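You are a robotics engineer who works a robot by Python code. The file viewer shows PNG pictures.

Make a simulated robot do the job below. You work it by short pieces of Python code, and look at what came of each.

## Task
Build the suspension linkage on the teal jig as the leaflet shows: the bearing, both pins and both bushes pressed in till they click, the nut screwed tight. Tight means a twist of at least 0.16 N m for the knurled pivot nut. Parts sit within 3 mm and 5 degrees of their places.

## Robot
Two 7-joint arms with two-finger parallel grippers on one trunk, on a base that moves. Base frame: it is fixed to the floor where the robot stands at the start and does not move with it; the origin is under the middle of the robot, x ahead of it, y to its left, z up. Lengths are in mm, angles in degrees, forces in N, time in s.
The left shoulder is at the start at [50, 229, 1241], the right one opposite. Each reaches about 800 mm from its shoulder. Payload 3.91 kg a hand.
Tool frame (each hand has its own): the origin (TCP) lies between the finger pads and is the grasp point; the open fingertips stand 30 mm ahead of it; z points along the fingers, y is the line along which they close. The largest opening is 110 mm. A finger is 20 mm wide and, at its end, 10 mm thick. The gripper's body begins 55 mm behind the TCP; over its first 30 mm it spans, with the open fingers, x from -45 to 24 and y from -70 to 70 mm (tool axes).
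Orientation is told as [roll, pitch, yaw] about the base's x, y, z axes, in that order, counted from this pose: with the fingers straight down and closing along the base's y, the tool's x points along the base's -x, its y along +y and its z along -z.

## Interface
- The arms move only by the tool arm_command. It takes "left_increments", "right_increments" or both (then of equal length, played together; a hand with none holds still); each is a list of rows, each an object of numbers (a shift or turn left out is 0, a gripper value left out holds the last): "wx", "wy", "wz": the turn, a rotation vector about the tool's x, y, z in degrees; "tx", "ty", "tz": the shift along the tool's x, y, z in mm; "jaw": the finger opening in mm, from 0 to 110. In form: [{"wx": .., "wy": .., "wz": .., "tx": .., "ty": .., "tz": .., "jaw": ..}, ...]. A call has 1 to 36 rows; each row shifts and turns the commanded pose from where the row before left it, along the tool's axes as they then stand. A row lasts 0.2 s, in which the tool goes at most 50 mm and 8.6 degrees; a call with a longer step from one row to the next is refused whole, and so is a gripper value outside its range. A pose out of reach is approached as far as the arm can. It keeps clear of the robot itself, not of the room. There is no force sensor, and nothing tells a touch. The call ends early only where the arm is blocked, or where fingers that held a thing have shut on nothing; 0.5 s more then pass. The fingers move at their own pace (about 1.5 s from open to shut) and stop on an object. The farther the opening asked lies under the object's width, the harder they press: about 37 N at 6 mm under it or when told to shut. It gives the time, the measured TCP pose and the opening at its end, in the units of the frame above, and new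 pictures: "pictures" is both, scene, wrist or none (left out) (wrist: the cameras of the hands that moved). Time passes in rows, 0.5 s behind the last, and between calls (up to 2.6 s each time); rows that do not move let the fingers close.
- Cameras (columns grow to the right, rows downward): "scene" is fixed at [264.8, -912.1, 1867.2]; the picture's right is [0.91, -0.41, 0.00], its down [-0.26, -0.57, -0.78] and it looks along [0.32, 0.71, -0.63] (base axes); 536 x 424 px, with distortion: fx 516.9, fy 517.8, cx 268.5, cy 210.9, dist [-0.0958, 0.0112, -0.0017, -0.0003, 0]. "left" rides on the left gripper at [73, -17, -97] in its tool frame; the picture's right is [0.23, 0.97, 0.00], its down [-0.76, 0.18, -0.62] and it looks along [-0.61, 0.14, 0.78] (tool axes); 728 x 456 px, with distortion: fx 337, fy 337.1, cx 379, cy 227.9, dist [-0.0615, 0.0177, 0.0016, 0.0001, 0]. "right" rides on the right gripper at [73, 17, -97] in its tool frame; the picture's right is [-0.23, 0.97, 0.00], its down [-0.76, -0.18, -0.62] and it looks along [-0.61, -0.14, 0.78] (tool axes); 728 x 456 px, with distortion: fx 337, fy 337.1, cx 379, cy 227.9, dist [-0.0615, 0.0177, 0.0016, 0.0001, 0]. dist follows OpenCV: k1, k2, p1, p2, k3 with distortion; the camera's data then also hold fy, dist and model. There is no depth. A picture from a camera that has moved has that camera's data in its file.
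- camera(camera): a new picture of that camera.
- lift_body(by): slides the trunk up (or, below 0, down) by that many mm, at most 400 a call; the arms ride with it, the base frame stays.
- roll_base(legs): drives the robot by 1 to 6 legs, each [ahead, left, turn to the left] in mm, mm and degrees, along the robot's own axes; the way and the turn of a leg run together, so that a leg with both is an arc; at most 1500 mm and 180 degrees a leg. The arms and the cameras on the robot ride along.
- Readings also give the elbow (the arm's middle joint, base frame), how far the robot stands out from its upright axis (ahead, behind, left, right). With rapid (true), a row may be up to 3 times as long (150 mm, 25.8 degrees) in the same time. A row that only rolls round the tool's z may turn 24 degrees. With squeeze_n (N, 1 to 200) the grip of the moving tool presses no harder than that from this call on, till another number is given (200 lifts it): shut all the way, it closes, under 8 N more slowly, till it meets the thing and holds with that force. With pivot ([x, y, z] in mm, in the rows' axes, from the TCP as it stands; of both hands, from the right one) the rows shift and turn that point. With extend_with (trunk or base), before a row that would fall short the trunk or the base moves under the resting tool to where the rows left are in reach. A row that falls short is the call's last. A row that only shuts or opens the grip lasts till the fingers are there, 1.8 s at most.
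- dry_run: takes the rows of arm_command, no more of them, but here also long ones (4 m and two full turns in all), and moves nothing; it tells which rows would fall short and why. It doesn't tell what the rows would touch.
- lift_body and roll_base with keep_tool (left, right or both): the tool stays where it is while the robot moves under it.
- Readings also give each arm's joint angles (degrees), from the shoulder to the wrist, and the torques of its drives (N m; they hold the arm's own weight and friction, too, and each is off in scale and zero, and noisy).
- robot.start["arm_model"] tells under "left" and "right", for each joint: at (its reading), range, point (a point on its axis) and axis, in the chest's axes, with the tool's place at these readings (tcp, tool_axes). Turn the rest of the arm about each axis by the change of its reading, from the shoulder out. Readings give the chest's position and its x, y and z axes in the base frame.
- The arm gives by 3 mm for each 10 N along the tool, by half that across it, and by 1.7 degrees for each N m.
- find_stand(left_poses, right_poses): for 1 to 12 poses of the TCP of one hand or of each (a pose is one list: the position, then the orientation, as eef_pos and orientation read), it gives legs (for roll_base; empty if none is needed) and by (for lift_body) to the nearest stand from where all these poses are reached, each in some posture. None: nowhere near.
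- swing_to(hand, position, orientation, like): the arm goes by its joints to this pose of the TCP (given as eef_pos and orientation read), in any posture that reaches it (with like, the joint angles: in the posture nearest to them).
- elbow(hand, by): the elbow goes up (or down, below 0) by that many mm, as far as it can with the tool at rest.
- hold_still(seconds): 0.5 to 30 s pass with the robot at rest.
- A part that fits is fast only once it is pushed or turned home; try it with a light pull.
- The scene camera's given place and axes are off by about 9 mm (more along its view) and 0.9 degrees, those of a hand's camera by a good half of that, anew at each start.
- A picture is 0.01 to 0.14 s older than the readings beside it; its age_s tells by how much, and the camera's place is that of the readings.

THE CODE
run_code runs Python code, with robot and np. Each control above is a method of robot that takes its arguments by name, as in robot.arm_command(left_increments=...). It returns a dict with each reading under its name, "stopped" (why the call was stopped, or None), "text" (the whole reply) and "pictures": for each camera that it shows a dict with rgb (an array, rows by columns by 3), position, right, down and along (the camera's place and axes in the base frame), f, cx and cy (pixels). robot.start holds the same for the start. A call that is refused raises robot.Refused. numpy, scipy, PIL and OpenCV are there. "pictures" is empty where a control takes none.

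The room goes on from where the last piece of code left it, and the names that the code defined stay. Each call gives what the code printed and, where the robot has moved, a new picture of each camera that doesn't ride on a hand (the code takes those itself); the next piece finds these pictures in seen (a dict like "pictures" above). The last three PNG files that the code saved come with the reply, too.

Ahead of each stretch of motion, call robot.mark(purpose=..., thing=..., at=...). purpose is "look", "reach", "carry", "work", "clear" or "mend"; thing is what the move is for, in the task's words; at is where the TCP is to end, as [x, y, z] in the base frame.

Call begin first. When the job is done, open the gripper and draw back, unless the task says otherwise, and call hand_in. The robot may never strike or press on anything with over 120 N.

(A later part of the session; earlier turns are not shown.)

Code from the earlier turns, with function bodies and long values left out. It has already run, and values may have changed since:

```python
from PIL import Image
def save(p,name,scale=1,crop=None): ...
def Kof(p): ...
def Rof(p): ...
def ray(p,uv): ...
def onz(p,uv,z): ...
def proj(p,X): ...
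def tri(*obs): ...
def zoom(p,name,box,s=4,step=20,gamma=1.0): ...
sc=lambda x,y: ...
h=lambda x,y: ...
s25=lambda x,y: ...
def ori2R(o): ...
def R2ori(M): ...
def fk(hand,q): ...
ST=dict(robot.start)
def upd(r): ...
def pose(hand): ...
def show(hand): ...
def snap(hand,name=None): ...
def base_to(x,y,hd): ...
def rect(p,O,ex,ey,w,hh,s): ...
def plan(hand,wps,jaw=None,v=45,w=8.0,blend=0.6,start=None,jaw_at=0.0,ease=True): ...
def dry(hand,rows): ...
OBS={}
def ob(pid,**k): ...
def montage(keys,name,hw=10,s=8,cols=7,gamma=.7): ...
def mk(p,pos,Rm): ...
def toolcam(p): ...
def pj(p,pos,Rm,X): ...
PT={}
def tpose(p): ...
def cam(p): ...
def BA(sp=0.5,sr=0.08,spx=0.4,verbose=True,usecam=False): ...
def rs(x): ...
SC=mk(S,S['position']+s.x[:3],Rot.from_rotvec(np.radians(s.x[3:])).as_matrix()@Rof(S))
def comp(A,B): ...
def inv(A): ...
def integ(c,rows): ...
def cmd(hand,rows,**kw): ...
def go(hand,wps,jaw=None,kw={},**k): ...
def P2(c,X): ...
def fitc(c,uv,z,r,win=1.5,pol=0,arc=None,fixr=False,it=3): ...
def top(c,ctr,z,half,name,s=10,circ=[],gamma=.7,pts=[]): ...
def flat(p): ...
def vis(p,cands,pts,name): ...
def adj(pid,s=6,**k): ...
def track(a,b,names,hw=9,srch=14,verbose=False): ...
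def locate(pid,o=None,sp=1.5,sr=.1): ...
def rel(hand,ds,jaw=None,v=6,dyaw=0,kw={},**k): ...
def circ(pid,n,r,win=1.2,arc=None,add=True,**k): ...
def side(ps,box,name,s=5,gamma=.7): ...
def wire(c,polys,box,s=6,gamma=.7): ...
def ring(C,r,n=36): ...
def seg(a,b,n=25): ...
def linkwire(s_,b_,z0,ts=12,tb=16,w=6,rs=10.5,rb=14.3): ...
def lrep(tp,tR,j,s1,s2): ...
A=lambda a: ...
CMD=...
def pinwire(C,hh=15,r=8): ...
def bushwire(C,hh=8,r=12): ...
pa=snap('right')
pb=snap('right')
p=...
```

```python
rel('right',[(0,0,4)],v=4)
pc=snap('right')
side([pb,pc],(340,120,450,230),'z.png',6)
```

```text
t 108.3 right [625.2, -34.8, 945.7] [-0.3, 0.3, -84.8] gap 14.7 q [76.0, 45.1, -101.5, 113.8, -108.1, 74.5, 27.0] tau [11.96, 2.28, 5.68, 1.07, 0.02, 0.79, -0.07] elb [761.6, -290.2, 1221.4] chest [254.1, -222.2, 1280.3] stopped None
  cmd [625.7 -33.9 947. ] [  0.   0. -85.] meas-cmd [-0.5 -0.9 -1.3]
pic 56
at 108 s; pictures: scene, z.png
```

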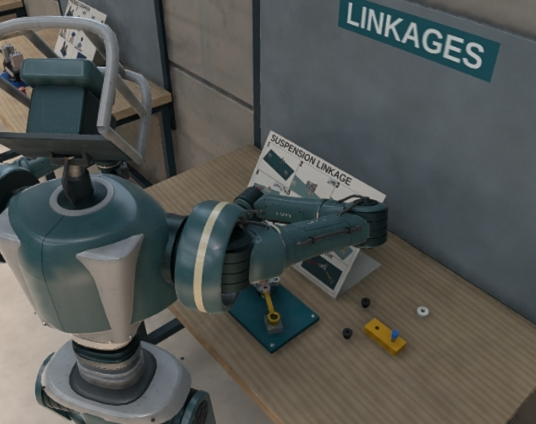

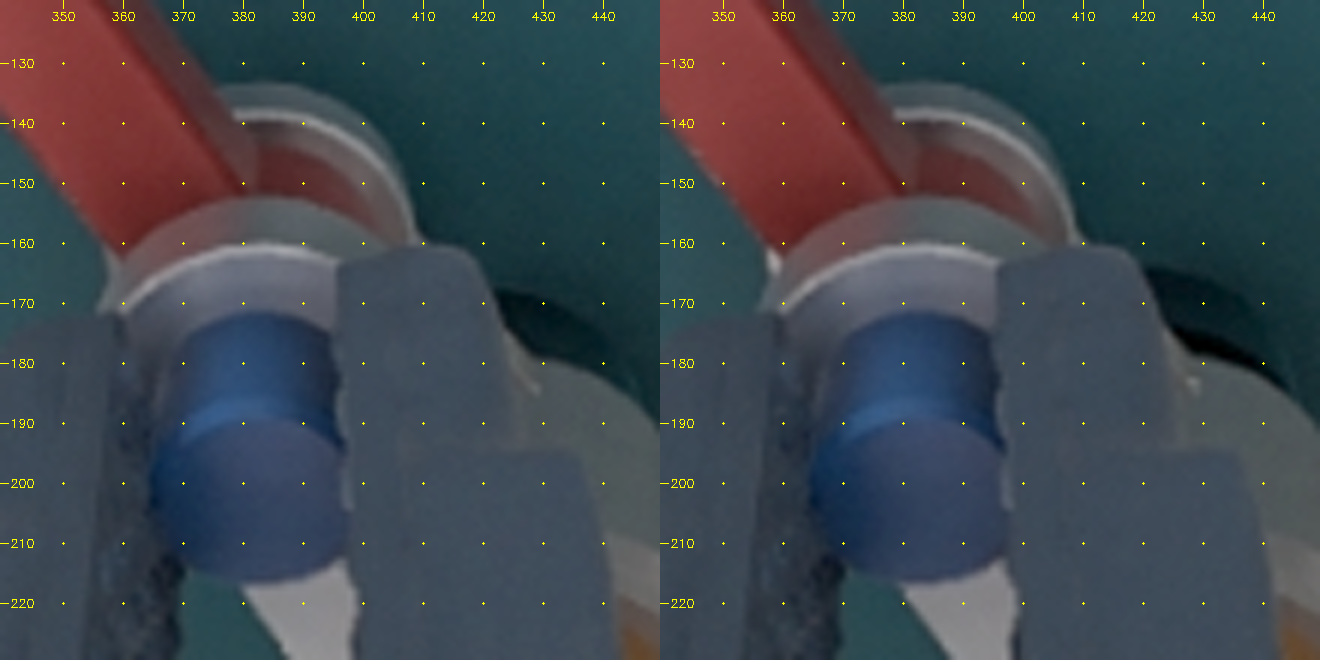

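```python
p0,Q0=CMD['right']
robot.mark(purpose='clear',thing='pin',at=[625,-34,992])
r1=plan('right',[(p0+[0,0,-10],None)],v=5,start=CMD['right'])+[dict(jaw=28)]
cmd('right',r1+plan('right',[(p0+[0,0,45],None)],v=22,start=integ(CMD['right'],r1)))
p57=snap('right','r0.png')
robot.mark(purpose='reach',thing='second pin',at=[858,-347,920])
go('right',[([700,-140,1010],-85),([845,-330,975],-90),([PT['pin2'][0],PT['pin2'][1],948],-90,22)])
p58=snap('right','r.png')
circ(58,'pin2',7.9,win=1.2,arc=(170,370));circ(58,'bush2',12,win=1.5,arc=(120,320));circ(58,'washer',14.8,win=1.5,arc=(-130,60))
tp,tR=locate(58);print(tp,PT['pin2']-tp)
```

```text
t 110.6 right [625.8, -36.2, 991.6] [0.1, -0.1, -84.7] gap 28.5 q [80.1, 46.6, -98.1, 117.5, -103.4, 79.8, 27.4] tau [11.24, 0.49, 5.74, 0.61, -0.04, 0.01, -0.07] elb [768.1, -293.8, 1238.0] chest [254.2, -222.6, 1280.3] stopped None
  cmd [625.7 -33.9 992. ] [  0.   0. -85.] meas-cmd [ 0.1 -2.3 -0.4]
pic 57
t 113.2 right [858.8, -348.6, 949.3] [0.1, 0.0, -89.8] gap 28.5 q [72.6, 98.2, -100.9, 100.6, -92.9, 61.8, -37.2] tau [3.65, 4.67, 5.74, 0.18, -0.12, -0.05, -0.06] elb [681.0, -547.0, 1280.8] chest [254.5, -222.4, 1276.0] stopped None
  cmd [ 858.4 -347.2  948. ] [  0.   0. -90.] meas-cmd [ 0.4 -1.4  1.3]
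pic 58
  58 pin2 [ 857.42 -347.4   900.52] r 7.94 67 / 67
  58 bush2 [ 773.52 -276.96  869.49] r 12.02 59 / 67
  58 washer [ 988.42 -293.35  859.16] r 15.86 34 / 64
locate 58 [ 0.81  0.03  0.3   0.01  0.2  -0.28] {'pin2': 0.96, 'bush2': 0.67, 'washer': 0.44}
[ 859.60673905 -348.57440193  949.60441171] [ -1.17167096   1.35854582 -49.08122054]
at 113 s; pictures: scene, r0.png, r.png
```

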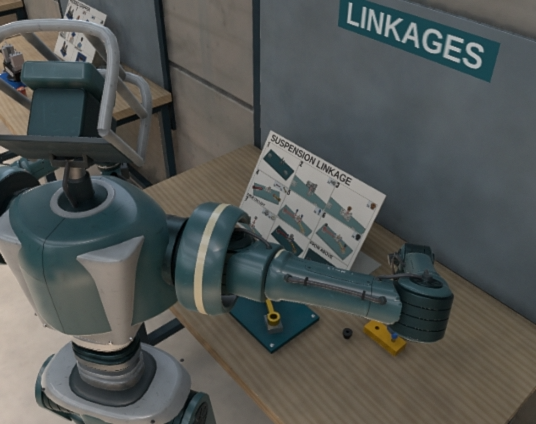

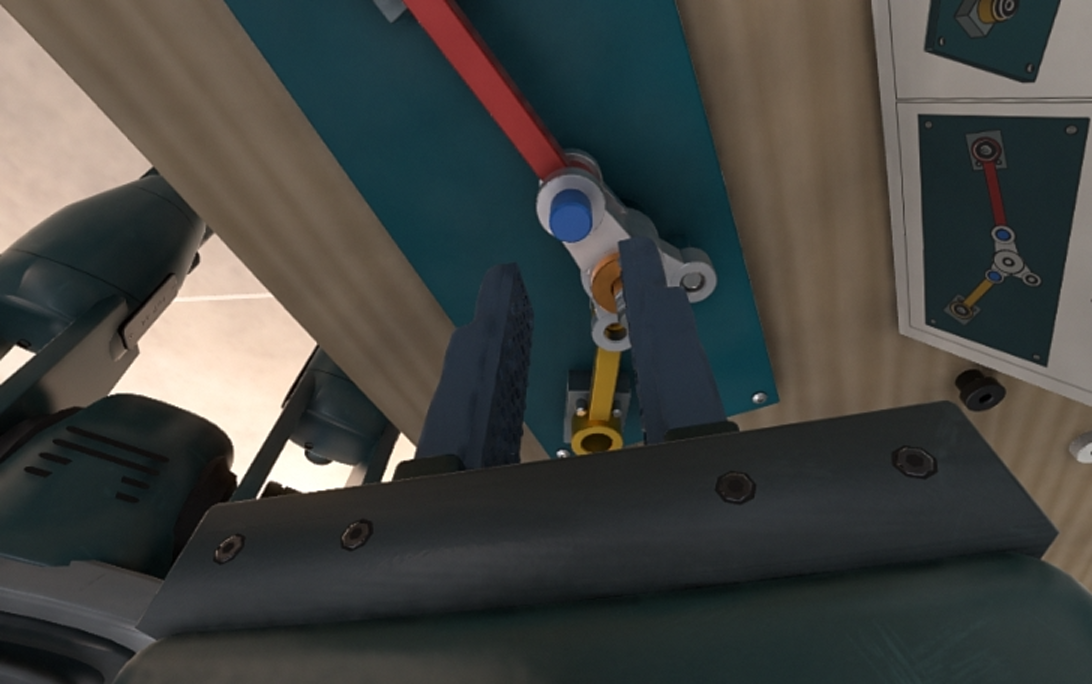

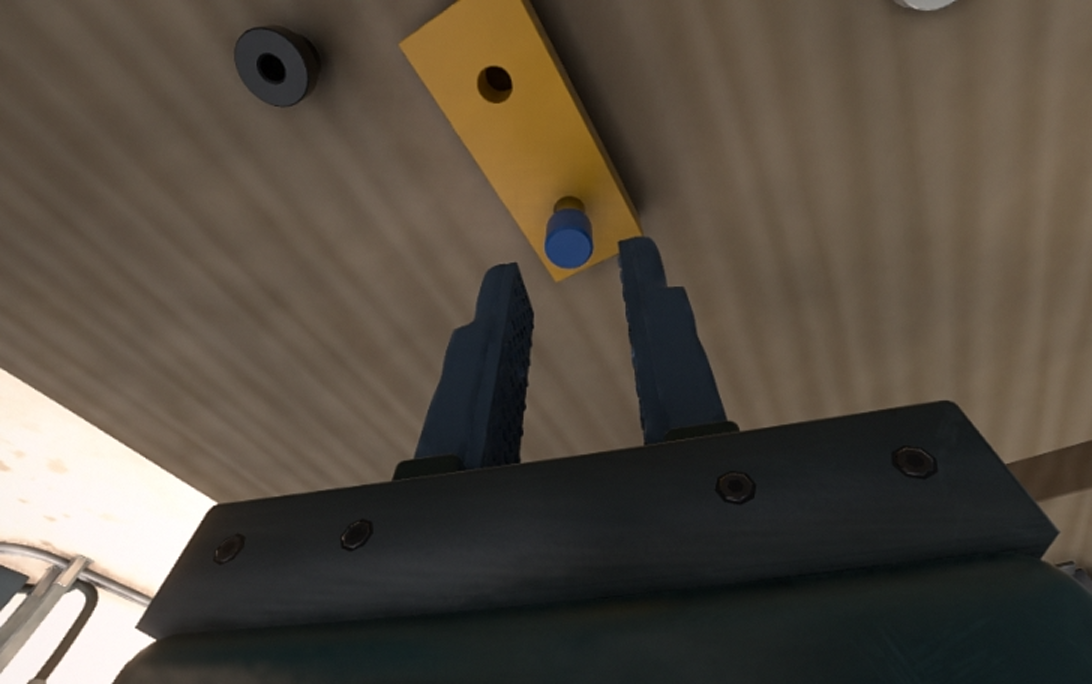

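```python
OBS.pop((58,'washer'))
dd=np.array([-1.3,-.5,-28.2]);p0,Q0=CMD['right']
cmd('right',plan('right',[(p0+dd+[0,0,14],None),(p0+dd,None)],v=14,blend=.3,start=CMD['right'])+[dict(),dict(jaw=0)])
p59=snap('right')
zp=59 and pose('right')[0][2]+.5-PT['pin2'][2]
f=fitc(flat(59),P2(cam(59),[857.4,-347.4,900.5])[0],-zp,7.3,win=1.2,arc=(-60,60,120,240));print(zp,f)
PIN=np.array([-(f['C'][0]-.45),-.2,zp+49.5])
if 13<ST['right_finger_gap']<16.5:
    tgt=PT['jS']+[0,0,10]-ori2R([0,0,-98])@PIN
    robot.mark(purpose='carry',thing='second pin',at=[float(tgt[0]),float(tgt[1]),941])
    p0,Q0=CMD['right']
    r1=plan('right',[(p0+[0,0,30],None)],v=10,ease=False,start=CMD['right'])
    rows=r1+plan('right',[(p0+[-25,25,70],None,30),(tgt+[5,-20,30],-98,42),(tgt,-98,16)],start=integ(CMD['right'],r1))
    if 'every row' in dry('right',rows+[dict(tz=55)]):
        cmd('right',rows)
        p60=snap('right','r.png');side([p59,p60],(340,100,440,230),'z.png',7)
```

```text
t 114.8 right [857.9, -350.0, 920.2] [0.1, -0.1, -89.8] gap 14.4 q [69.8, 95.6, -103.5, 98.2, -93.2, 56.6, -36.7] tau [4.77, 5.3, 5.45, -0.23, -0.03, 0.03, -0.03] elb [691.8, -537.8, 1278.4] chest [254.6, -222.5, 1276.0] stopped None
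  cmd [ 857.1 -347.7  919.8] [  0.   0. -90.] meas-cmd [ 0.8 -2.3  0.4]
pic 59
20.17680882778768 {'C': array([ -1.8256258 ,  -0.1938539 , -20.17680883]), 'r': np.float64(7.21736959009988), 'uv': array([380.8440532 , 194.61886901]), 'n': 69, 'N': 80}
16 rows: every row is in reach
t 118.2 right [636.0, -103.2, 986.7] [0.1, 0.0, -98.0] gap 14.4 q [78.5, 59.7, -99.7, 127.9, -106.8, 78.4, 38.5] tau [9.22, 1.64, 5.34, 1.35, -0.1, 0.03, -0.03] elb [767.5, -364.4, 1242.4] chest [255.4, -221.9, 1280.7] stopped None
  cmd [ 636.5 -102.   986. ] [  0.   0. -98.] meas-cmd [-0.5 -1.2  0.7]
pic 60
at 118 s; pictures: scene, r.png, z.png
```

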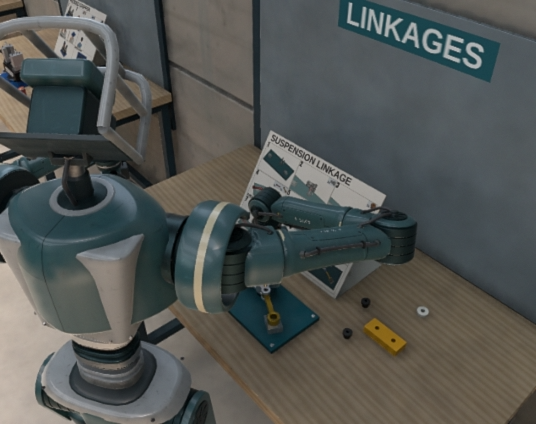

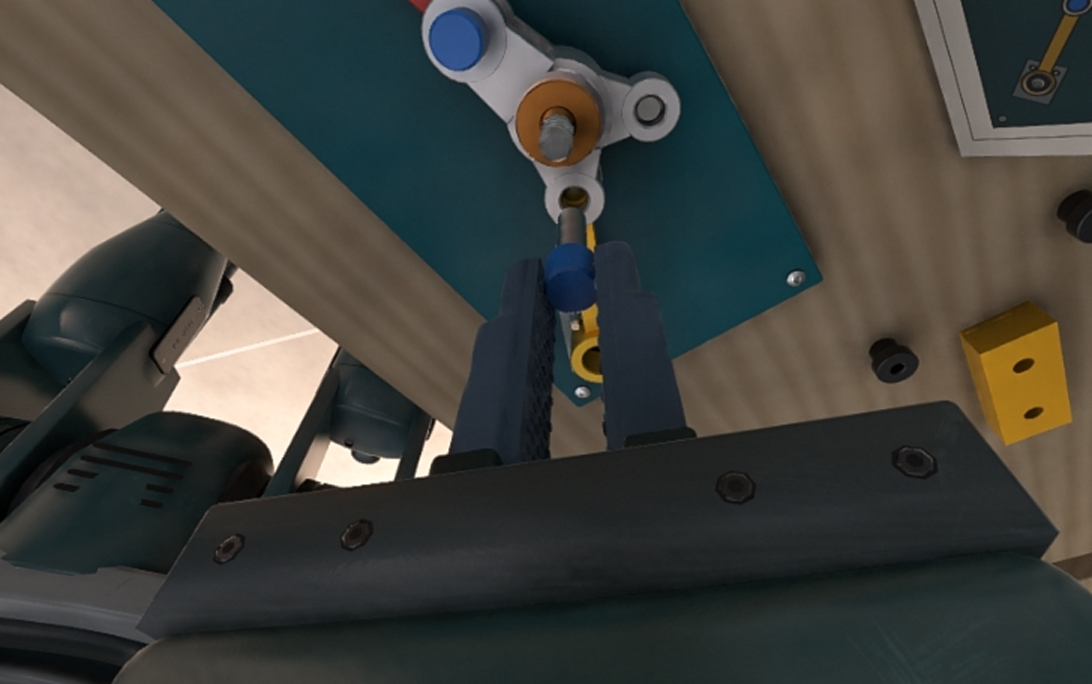

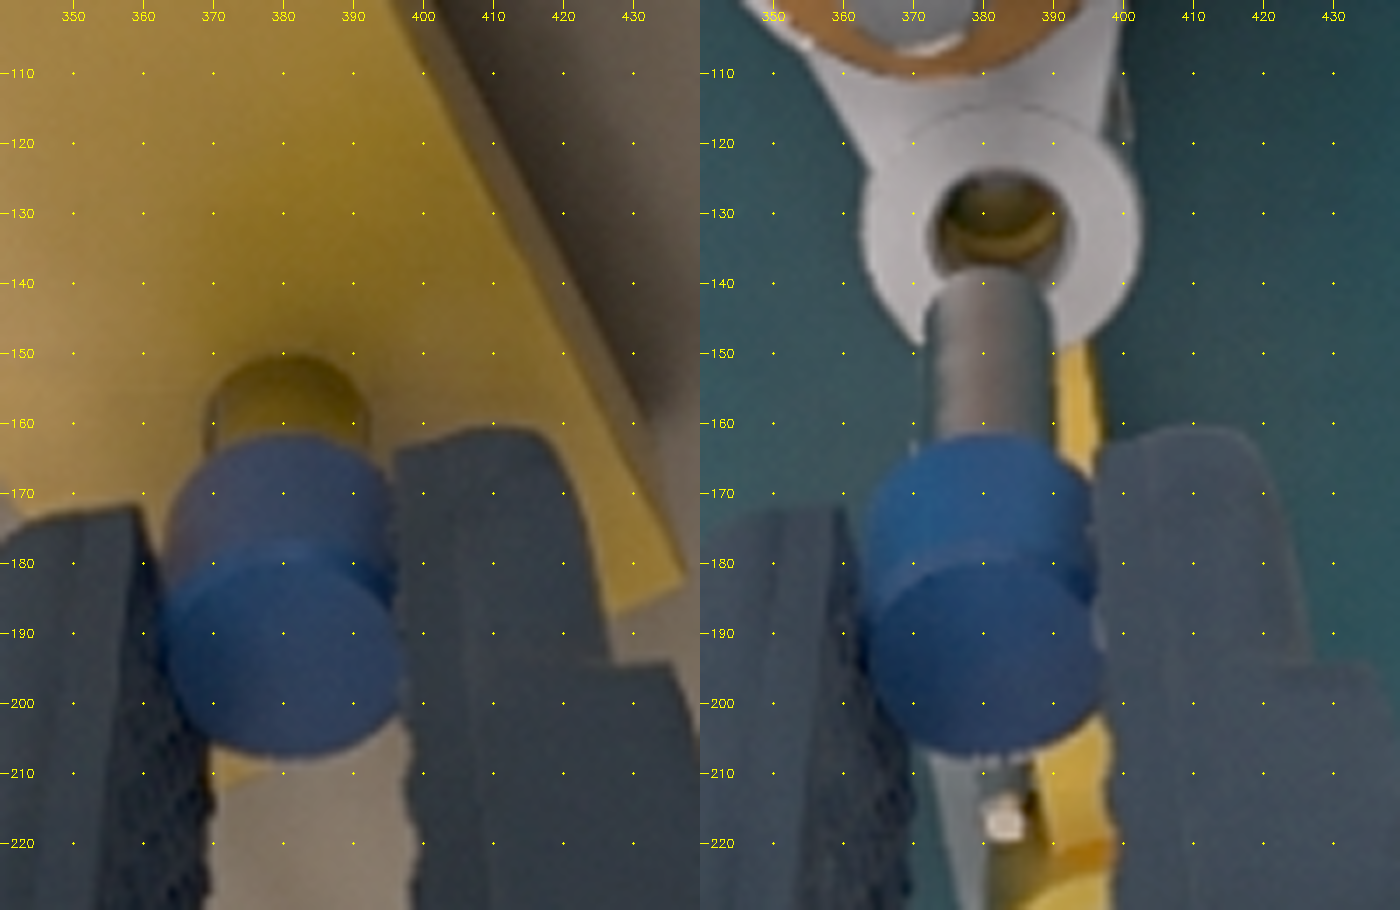

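```python
def circp(pid,n,uv,r,**k):
    f=fitc(cam(pid),uv,PT[n][2],r,**k);OBS[pid,n]=f['uv'];print(' ',pid,n,f['C'].round(2),'r',round(f['r'],2),f['n'],'/',f['N']);return f
circp(60,'jS',(382.5,133),11.2,win=.7,arc=(-50,220));circp(60,'jG',h(651,110),10.4,win=.8,arc=(-130,40))
tp,tR=locate(60,track(11,60,['sBR','sFR','lfR','bush2'],hw=7))
hole=onz(cam(60),OBS[60,'jS'],PT['jS'][2]);print(hole)
print(fitc(flat(60),(381,145.5),-69.5,4.3,win=1.,arc=(120,240),fixr=True)['C'],fitc(flat(51),(383.5,153),-69.5,4.3,win=1.,arc=(120,240),fixr=True)['C'],PIN)
e=tp+tR@PIN-hole;print(e)
rel('right',[(-e[0],-e[1],-4),(-e[0],-e[1],-e[2]+2.5)],v=5)
p=snap('right');i=p['id']
zoom(p,'z.png',(330,100,450,230),8,step=10,gamma=.7)
tp,tR=locate(i,track(60,i,['sBR','sFR','lfR','bush2','jG'],hw=7));circ(i,'jS',11.2,win=.7,arc=(-40,200));tp,tR=locate(i)
hole=onz(cam(i),OBS[i,'jS'],PT['jS'][2]);e=tp+tR@PIN-hole;print(e)
```

```text
60 jS [637.76 -99.59 906.37] r 11.26 63 / 90
  60 jG [673.26 -80.05 901.  ] r 10.66 58 / 57
locate 60 [-0.61 -0.5   0.18  0.    0.02  0.25] {'jS': 1.12, 'jG': 0.49, 'sBR': 0.3, 'sFR': 0.36, 'lfR': 0.17, 'bush2': 0.21}
[ 637.08859423 -100.15752906  906.36557262]
[ -2.01276758  -0.54640715 -69.5       ] [  2.73244669  -0.31426894 -69.5       ] [ 2.2756258  -0.2        69.67680883]
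[-1.48476983 -1.2807804  10.84202367]
t 119.1 right [638.4, -103.0, 977.9] [0.1, 0.0, -98.0] gap 14.4 q [77.5, 59.4, -100.2, 126.9, -108.0, 77.4, 38.2] tau [8.94, 1.16, 5.27, 1.31, -0.02, 0.01, -0.08] elb [771.8, -362.5, 1239.8] chest [255.5, -222.0, 1280.7] stopped None
  cmd [ 638.  -100.8  977.7] [  0.   0. -98.] meas-cmd [ 0.4 -2.2  0.2]
pic 61
locate 61 [-1.21 -0.11 -0.25  0.05  0.04  0.3 ] {'sBR': 0.19, 'sFR': 0.13, 'lfR': 0.39, 'bush2': 0.15, 'jG': 0.22}
  61 jS [ 637.3  -100.42  906.37] r 11.18 66 / 80
locate 61 [-1.38  0.22 -0.09  0.03  0.01  0.28] {'sBR': 0.32, 'sFR': 0.4, 'lfR': 0.28, 'bush2': 0.18, 'jG': 0.61, 'jS': 1.27}
[ 0.10248249 -0.28829634  1.76661077]
at 119 s; pictures: scene, z.png
```

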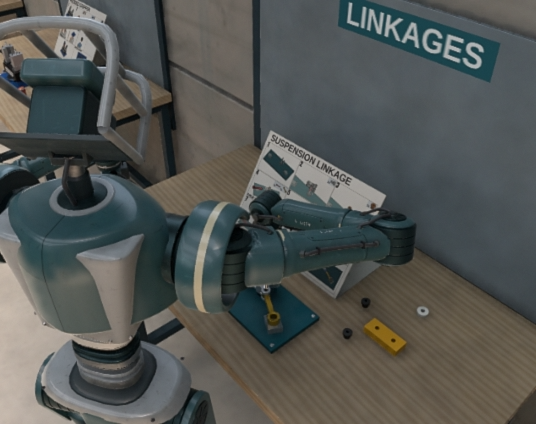

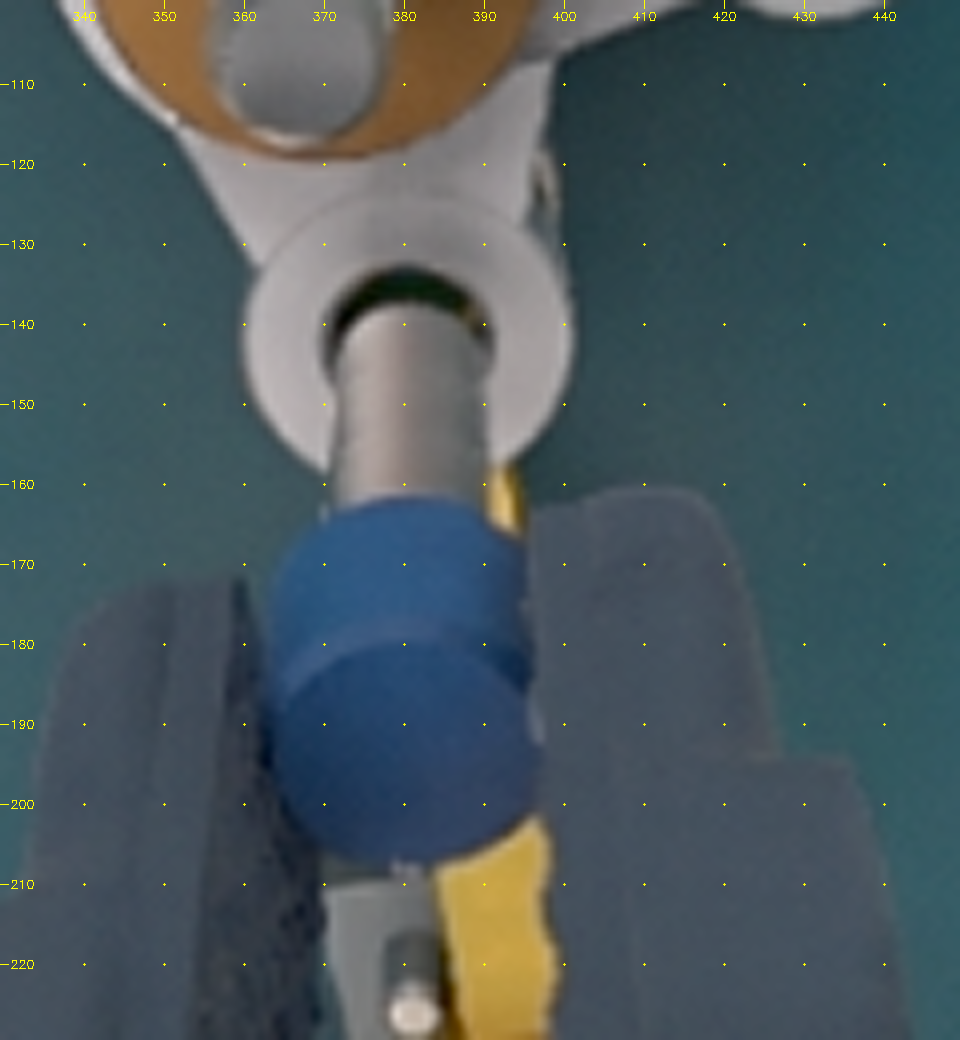

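```python
rel('right',[(0,.3,-2),(0,.3,-20)],v=5)
lag=pose('right')[0][2]-CMD['right'][0][2]
if lag<3.5:
    robot.mark(purpose='work',thing='second pin',at=[637.5,-102.5,939])
    rel('right',[(0,0,928.5-CMD['right'][0][2])],v=5)
pa=snap('right');zoom(pa,'z.png',(310,90,470,230),7,step=10,gamma=.7)
```

```text
t 120.7 right [636.8, -103.5, 960.3] [-0.3, -0.1, -97.8] gap 14.4 q [75.1, 58.8, -101.2, 125.2, -110.4, 75.3, 37.8] tau [8.55, 2.94, 4.76, 0.97, -0.51, 0.25, -0.06] elb [767.0, -360.5, 1231.7] chest [255.1, -222.0, 1280.7] stopped None
  cmd [ 638.  -100.5  957.7] [  0.   0. -98.] meas-cmd [-1.2 -3.   2.6]
t 122.3 right [636.8, -103.5, 937.5] [0.0, 0.1, -97.7] gap 14.4 q [72.3, 57.7, -102.2, 122.9, -113.5, 73.0, 37.8] tau [4.59, 1.75, 1.39, -2.17, -1.24, -0.61, -0.03] elb [768.2, -359.3, 1220.7] chest [253.0, -221.9, 1281.3] stopped None
  cmd [ 638.  -100.5  928.5] [  0.   0. -98.] meas-cmd [-1.2 -3.   9. ]
pic 62
at 122 s; pictures: scene, z.png
```

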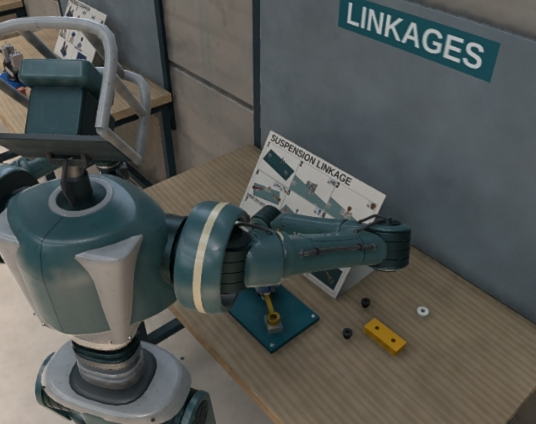

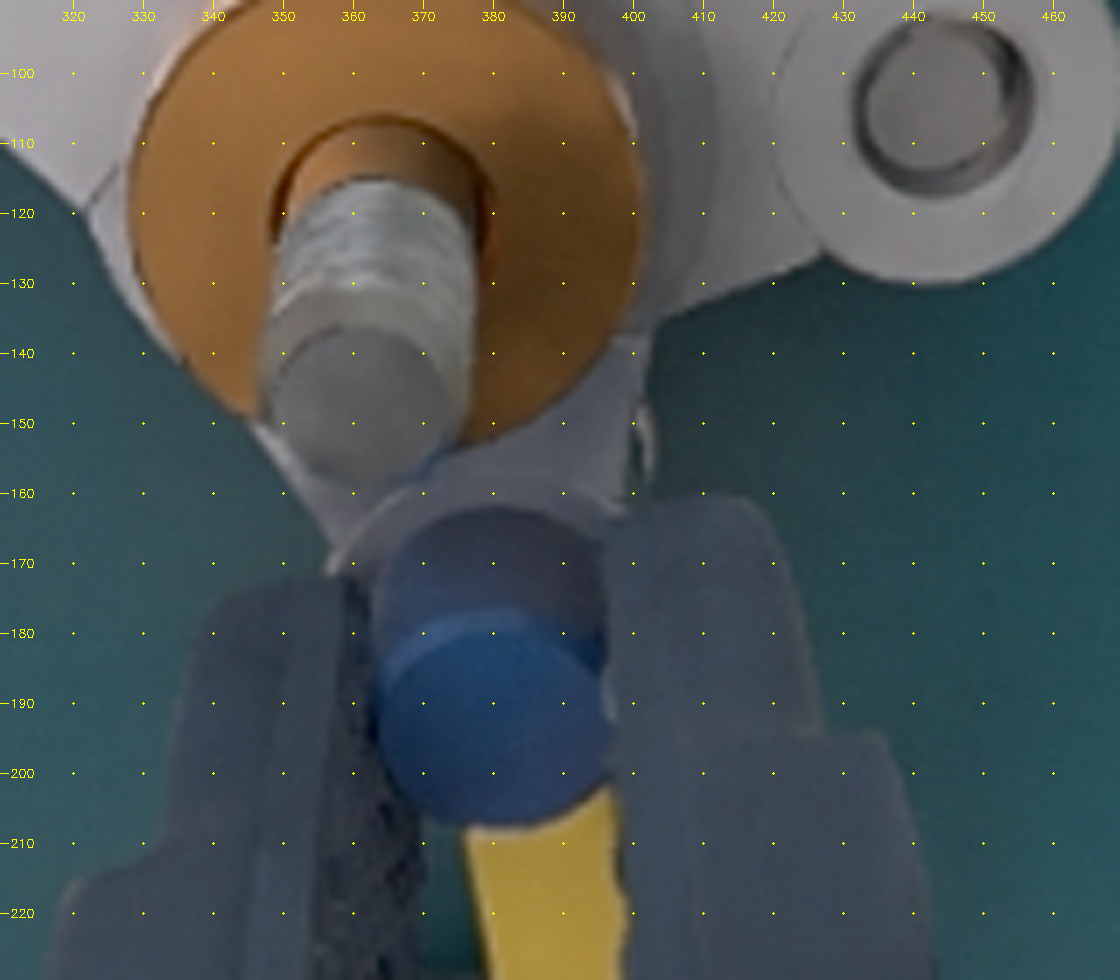

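```python
rel('right',[(-.5,-1,17)],v=7)
pb=snap('right')
side([pa,pb],(330,85,465,225),'z.png',5)
```

```text
t 123.4 right [637.2, -104.8, 944.1] [0.0, -0.3, -97.9] gap 14.4 q [74.6, 57.8, -103.3, 124.1, -112.3, 73.5, 38.6] tau [9.63, 1.42, 6.01, 2.22, -0.18, 0.03, 0.01] elb [766.2, -357.9, 1225.2] chest [254.2, -222.3, 1280.9] stopped None
  cmd [ 637.5 -101.5  945.5] [  0.   0. -98.] meas-cmd [-0.3 -3.3 -1.4]
pic 63
at 123 s; pictures: scene, z.png
```

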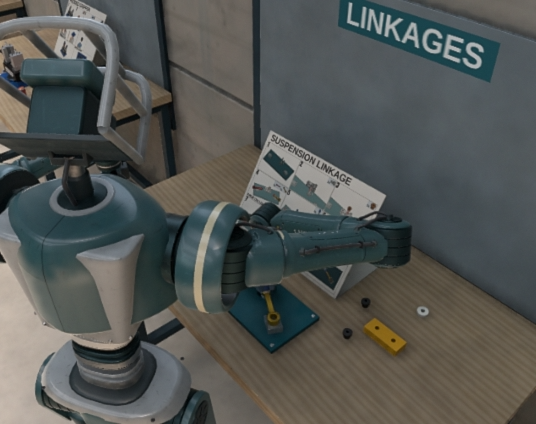

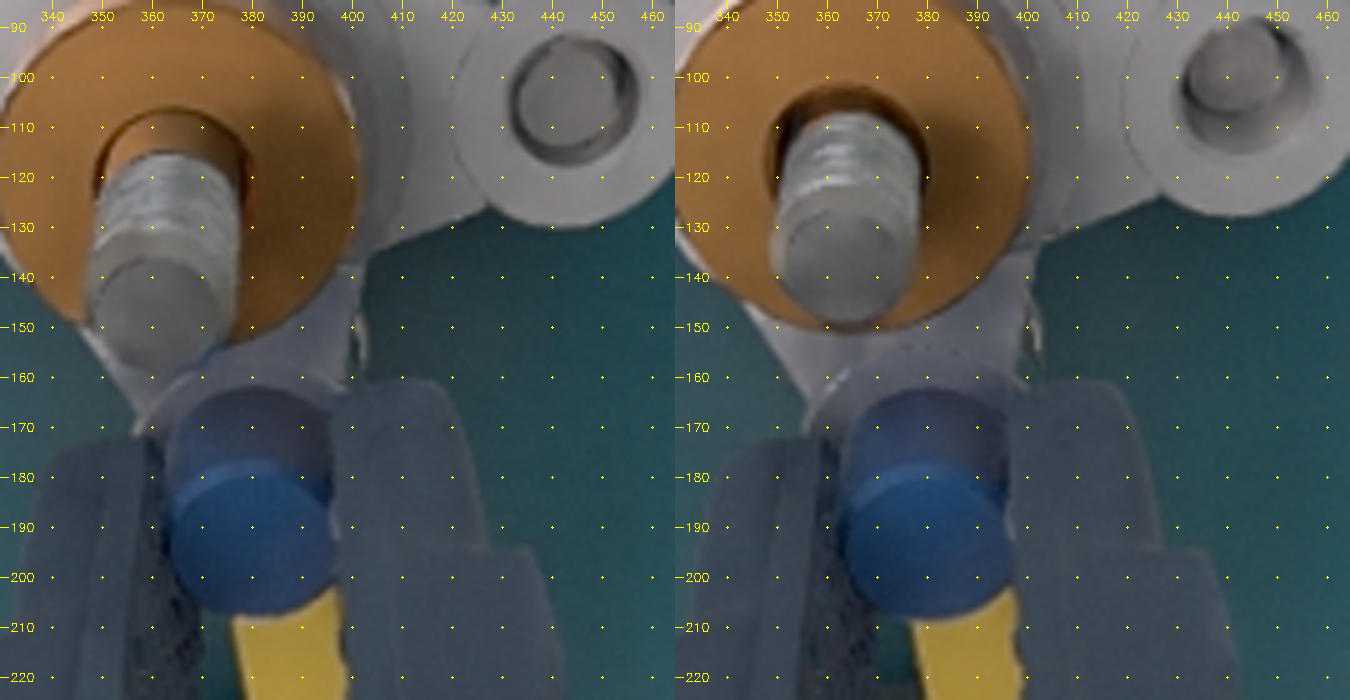

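```python
p0,Q0=CMD['right']
robot.mark(purpose='clear',thing='second pin',at=[637,-104,985])
r1=plan('right',[(p0+[0,0,-8.5],None)],v=5,start=CMD['right'])+[dict(jaw=28)]
cmd('right',r1+plan('right',[(p0+[0,0,38],None)],v=22,start=integ(CMD['right'],r1)))
p64=snap('right','r0.png')
robot.mark(purpose='reach',thing='bush',at=[774,-276.5,894])
b=PT['bush2']
go('right',[([b[0]-20,b[1]+25,960],-95),([b[0],b[1],925],-95,20)],jaw=36)
p65=snap('right','r.png')
f=circ(65,'bush2',12,win=1.5,arc=(160,370));print(f['C']-pose('right')[0])
t0=np.array(robot.start['right_eef_pos']);Q=ori2R([0,0,0])
W=[t0+seg([x,y,-55],[x,y,-145],10)@Q.T for x,y in [(-45,-58),(24,-58),(-45,58),(-65,0)]]
Image.fromarray(wire(SC,W,(80,170,200,295),8,gamma=.6)).save('z.png')
```

```text
t 125.6 right [638.4, -105.3, 983.9] [0.1, -0.2, -97.9] gap 28.5 q [78.3, 59.9, -99.8, 127.5, -107.0, 78.2, 37.9] tau [9.43, 1.67, 5.24, 1.2, -0.04, 0.06, -0.04] elb [767.2, -368.0, 1240.0] chest [254.1, -222.5, 1281.0] stopped None
  cmd [ 637.5 -101.5  983.5] [  0.   0. -98.] meas-cmd [ 0.9 -3.8  0.4]
pic 64
t 127.8 right [774.0, -279.5, 924.8] [-0.2, 0.0, -95.0] gap 35.6 q [68.8, 92.3, -103.3, 116.1, -105.8, 59.0, -6.7] tau [5.05, 3.97, 5.16, 1.15, -0.13, 0.12, 0.01] elb [701.6, -522.2, 1274.4] chest [254.0, -222.5, 1281.0] stopped None
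  cmd [ 773.7 -276.5  925. ] [  0.   0. -95.] meas-cmd [ 0.3 -3.  -0.2]
pic 65
  65 bush2 [ 774.51 -276.33  869.49] r 12.08 69 / 70
[  0.50609746   3.16959334 -55.31118595]
at 128 s; pictures: scene, r0.png, r.png, z.png
```

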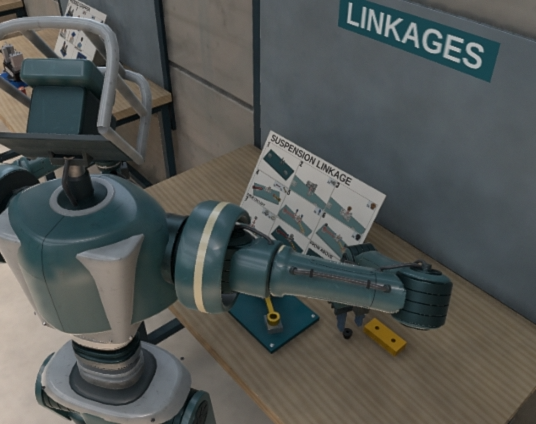

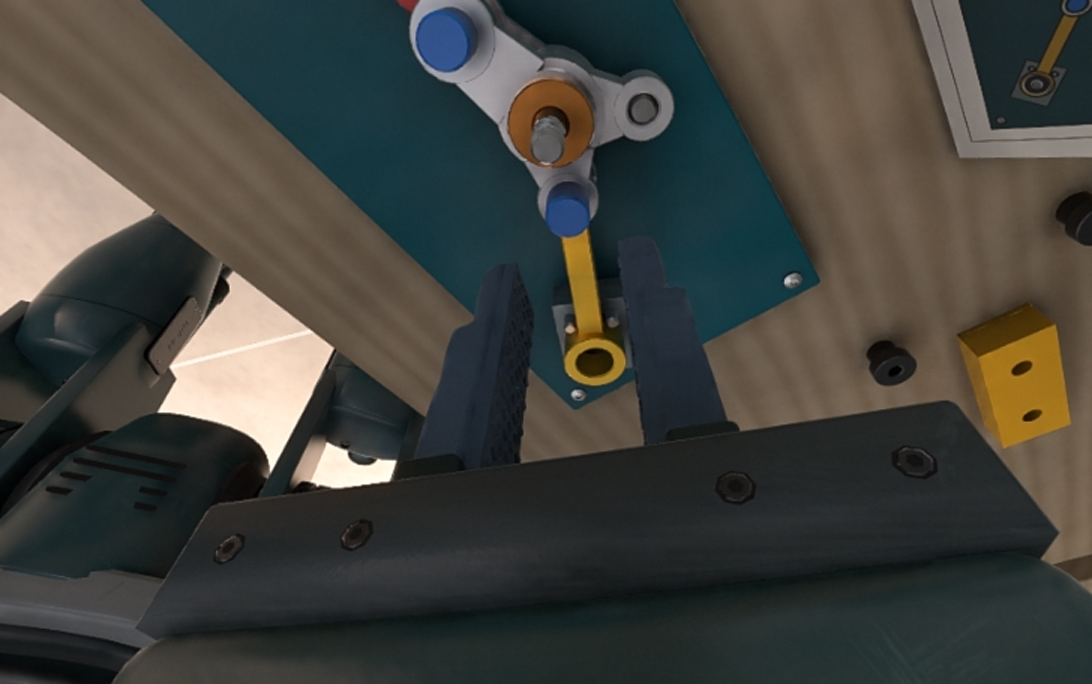

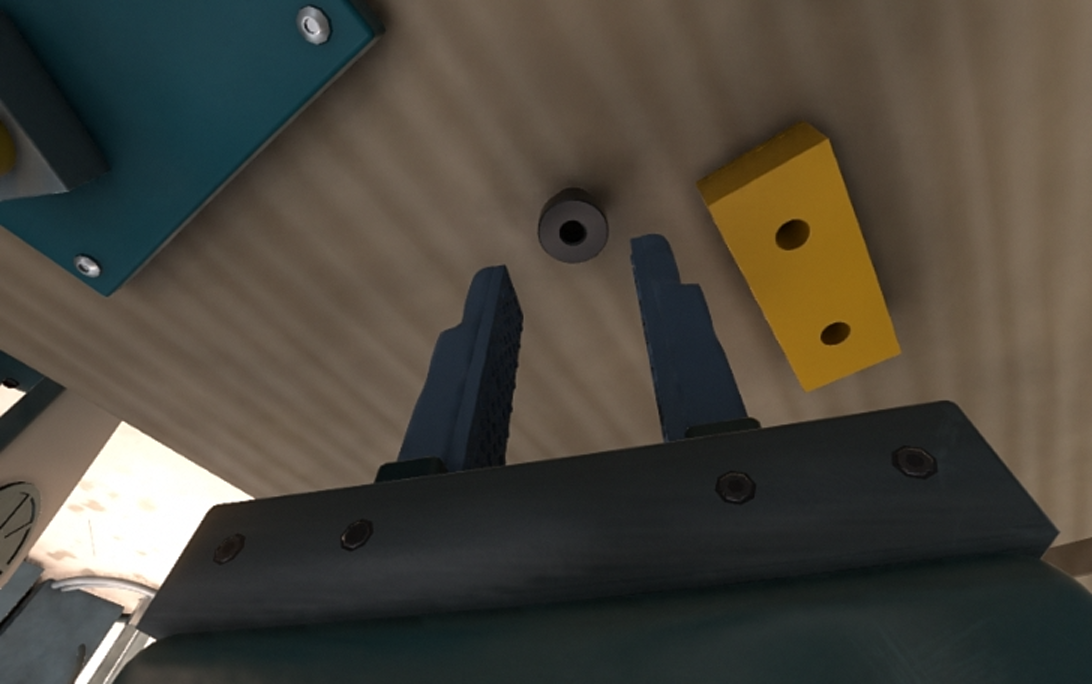

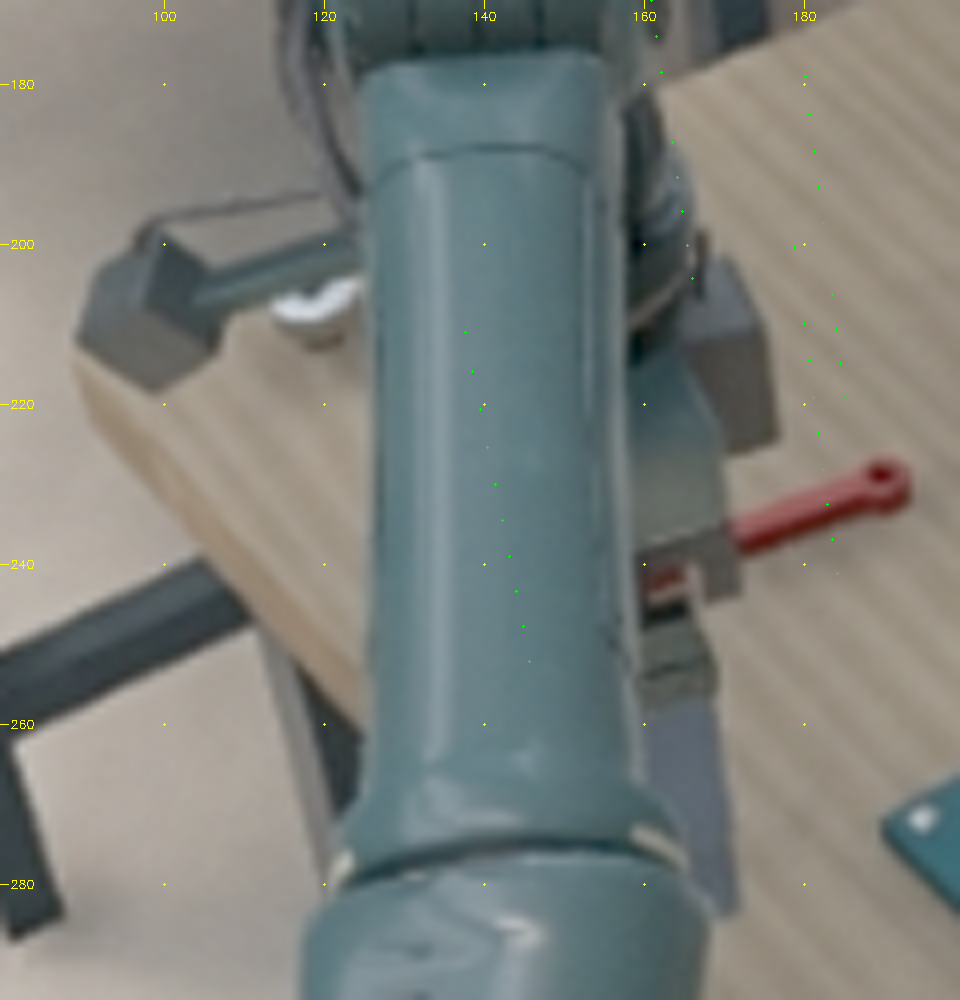

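```python
ob(65,sBR=h(313,25),sFR=h(87,266))
tp,tR=locate(65);dd=PT['bush2']+[0,0,24.7]-tp;print(tp,dd);p0,Q0=CMD['right']
dd[1]-=.8
cmd('right',plan('right',[(p0+dd+[0,0,14],None),(p0+dd,None)],v=14,blend=.3,start=CMD['right']))
p66=snap('right','r.png')
f=circ(66,'bush2',12,win=1.5,arc=(160,370));tp,tR=locate(66,track(65,66,['sBR','sFR'],hw=7));print(tp,PT['bush2']-tp)
```

```text
locate 65 [-0.88 -0.25 -0.11  0.02  0.    0.03] {'bush2': 0.17, 'sBR': 0.19, 'sFR': 0.08}
[ 773.1158496  -279.75363052  924.6867475 ] [  0.59695877   3.28127809 -30.49793345]
t 129.0 right [776.4, -274.7, 894.0] [-0.2, 0.0, -95.1] gap 35.6 q [65.9, 88.1, -105.1, 112.0, -107.6, 54.5, -5.1] tau [4.88, 4.55, 4.7, 0.75, -0.12, -0.04, -0.07] elb [717.1, -508.7, 1264.2] chest [254.1, -222.5, 1281.0] stopped None
  cmd [ 774.3 -274.   894.5] [  0.   0. -95.] meas-cmd [ 2.1 -0.7 -0.5]
pic 66
  66 bush2 [ 774.31 -275.31  869.49] r 11.94 71 / 70
locate 66 [-0.51 -0.73  0.75  0.03 -0.01  0.1 ] {'bush2': 0.15, 'sBR': 0.17, 'sFR': 0.06}
[ 775.88817328 -275.43485328  894.74625307] [ -2.17536491  -1.03749915 -25.25743902]
at 129 s; pictures: scene, r.png
```

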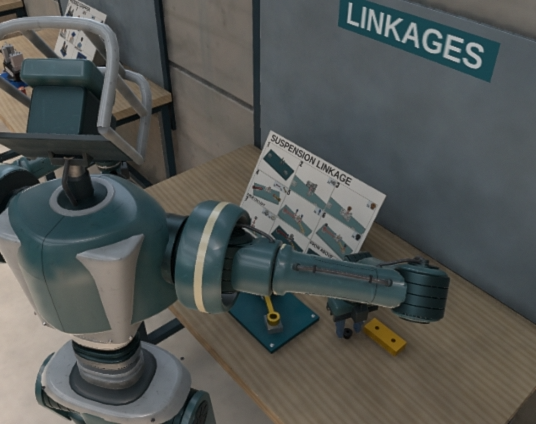

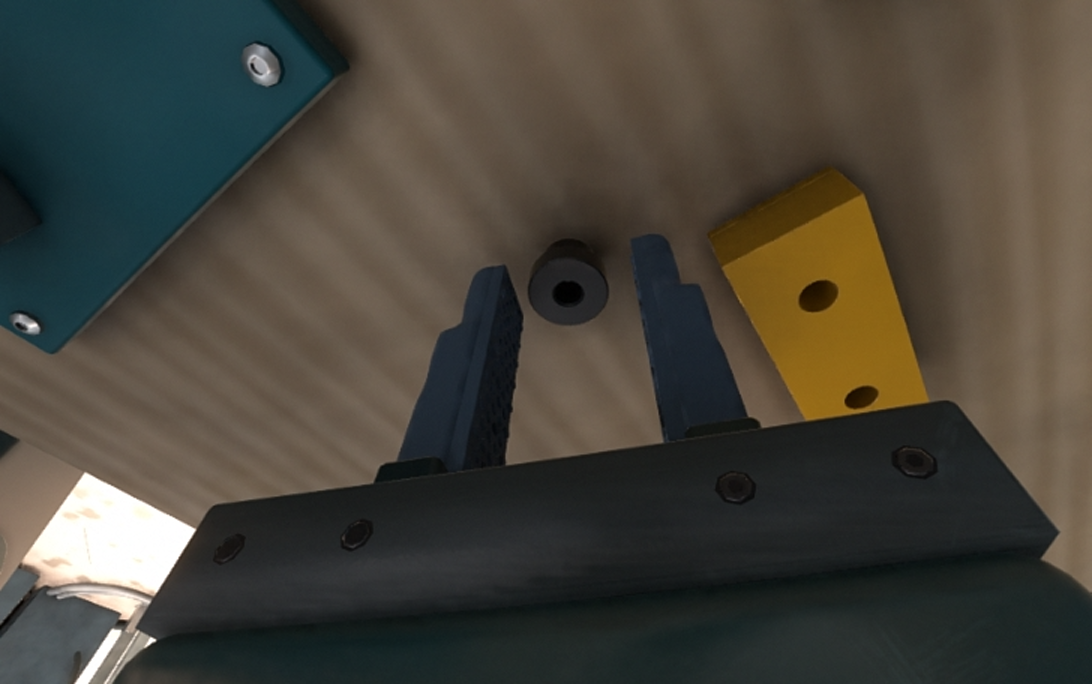

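```python
p0,Q0=CMD['right']
cmd('right',plan('right',[(p0+[-1.6,-.5,-.5],None)],start=CMD['right'])+[dict(jaw=0)])
p67=snap('right');tp,tR=locate(67,track(66,67,['sBR','sFR'],hw=7));zb=tp[2]-PT['bush2'][2]
f=fitc(flat(67),h(573,292),-zb,12,win=1.5,arc=(-50,50,130,230));print(zb,f)
BU=np.array([-f['C'][0],f['C'][1],zb+20])
if 21<ST['right_finger_gap']<25:
    tgt=PT['rEye']+[0,0,14]-ori2R([0,0,-95])@BU
    robot.mark(purpose='carry',thing='bush',at=[float(tgt[0]),float(tgt[1]),934])
    p0,Q0=CMD['right']
    rows=plan('right',[(p0+[-3,5,45],None,22),([720,-170,1005],None),(tgt+[5,-25,42],-95,42),(tgt,-95,18)],start=CMD['right'])
    if 'every row' in dry('right',rows+[dict(tz=40)]):
        cmd('right',rows)
        p68=snap('right','r.png');side([p67,p68],(335,100,435,230),'z.png',7)
```

```text
t 129.8 right [773.8, -276.2, 895.2] [-0.2, 0.0, -95.0] gap 21.4 q [65.7, 88.3, -105.1, 112.5, -108.0, 54.4, -4.7] tau [4.94, 5.38, 4.63, 0.86, -0.01, 0.08, -0.04] elb [716.2, -511.9, 1262.4] chest [254.0, -222.4, 1281.0] stopped None
  cmd [ 772.7 -274.5  894. ] [  0.   0. -95.] meas-cmd [ 1.1 -1.7  1.2]
pic 67
locate 67 [-0.72  0.48 -0.49  0.   -0.02  0.03] {'sBR': 0.04, 'sFR': 0.04}
25.218500503021914 {'C': array([  1.26100948,  -0.00149801, -25.2185005 ]), 'r': np.float64(11.894256749549124), 'uv': array([382.85635776, 194.0452188 ]), 'n': 61, 'N': 68}
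16 rows: every row is in reach
t 133.2 right [572.8, 61.1, 960.4] [-0.2, 0.0, -95.0] gap 21.4 q [76.6, 25.5, -97.4, 98.9, -104.0, 79.0, 40.7] tau [12.87, 0.3, 5.96, 1.07, -0.14, -0.05, -0.07] elb [727.8, -193.7, 1209.9] chest [254.1, -222.4, 1280.8] stopped None
  cmd [573.6  62.2 960. ] [  0.   0. -95.] meas-cmd [-0.8 -1.1  0.4]
pic 68
at 133 s; pictures: scene, r.png, z.png
```

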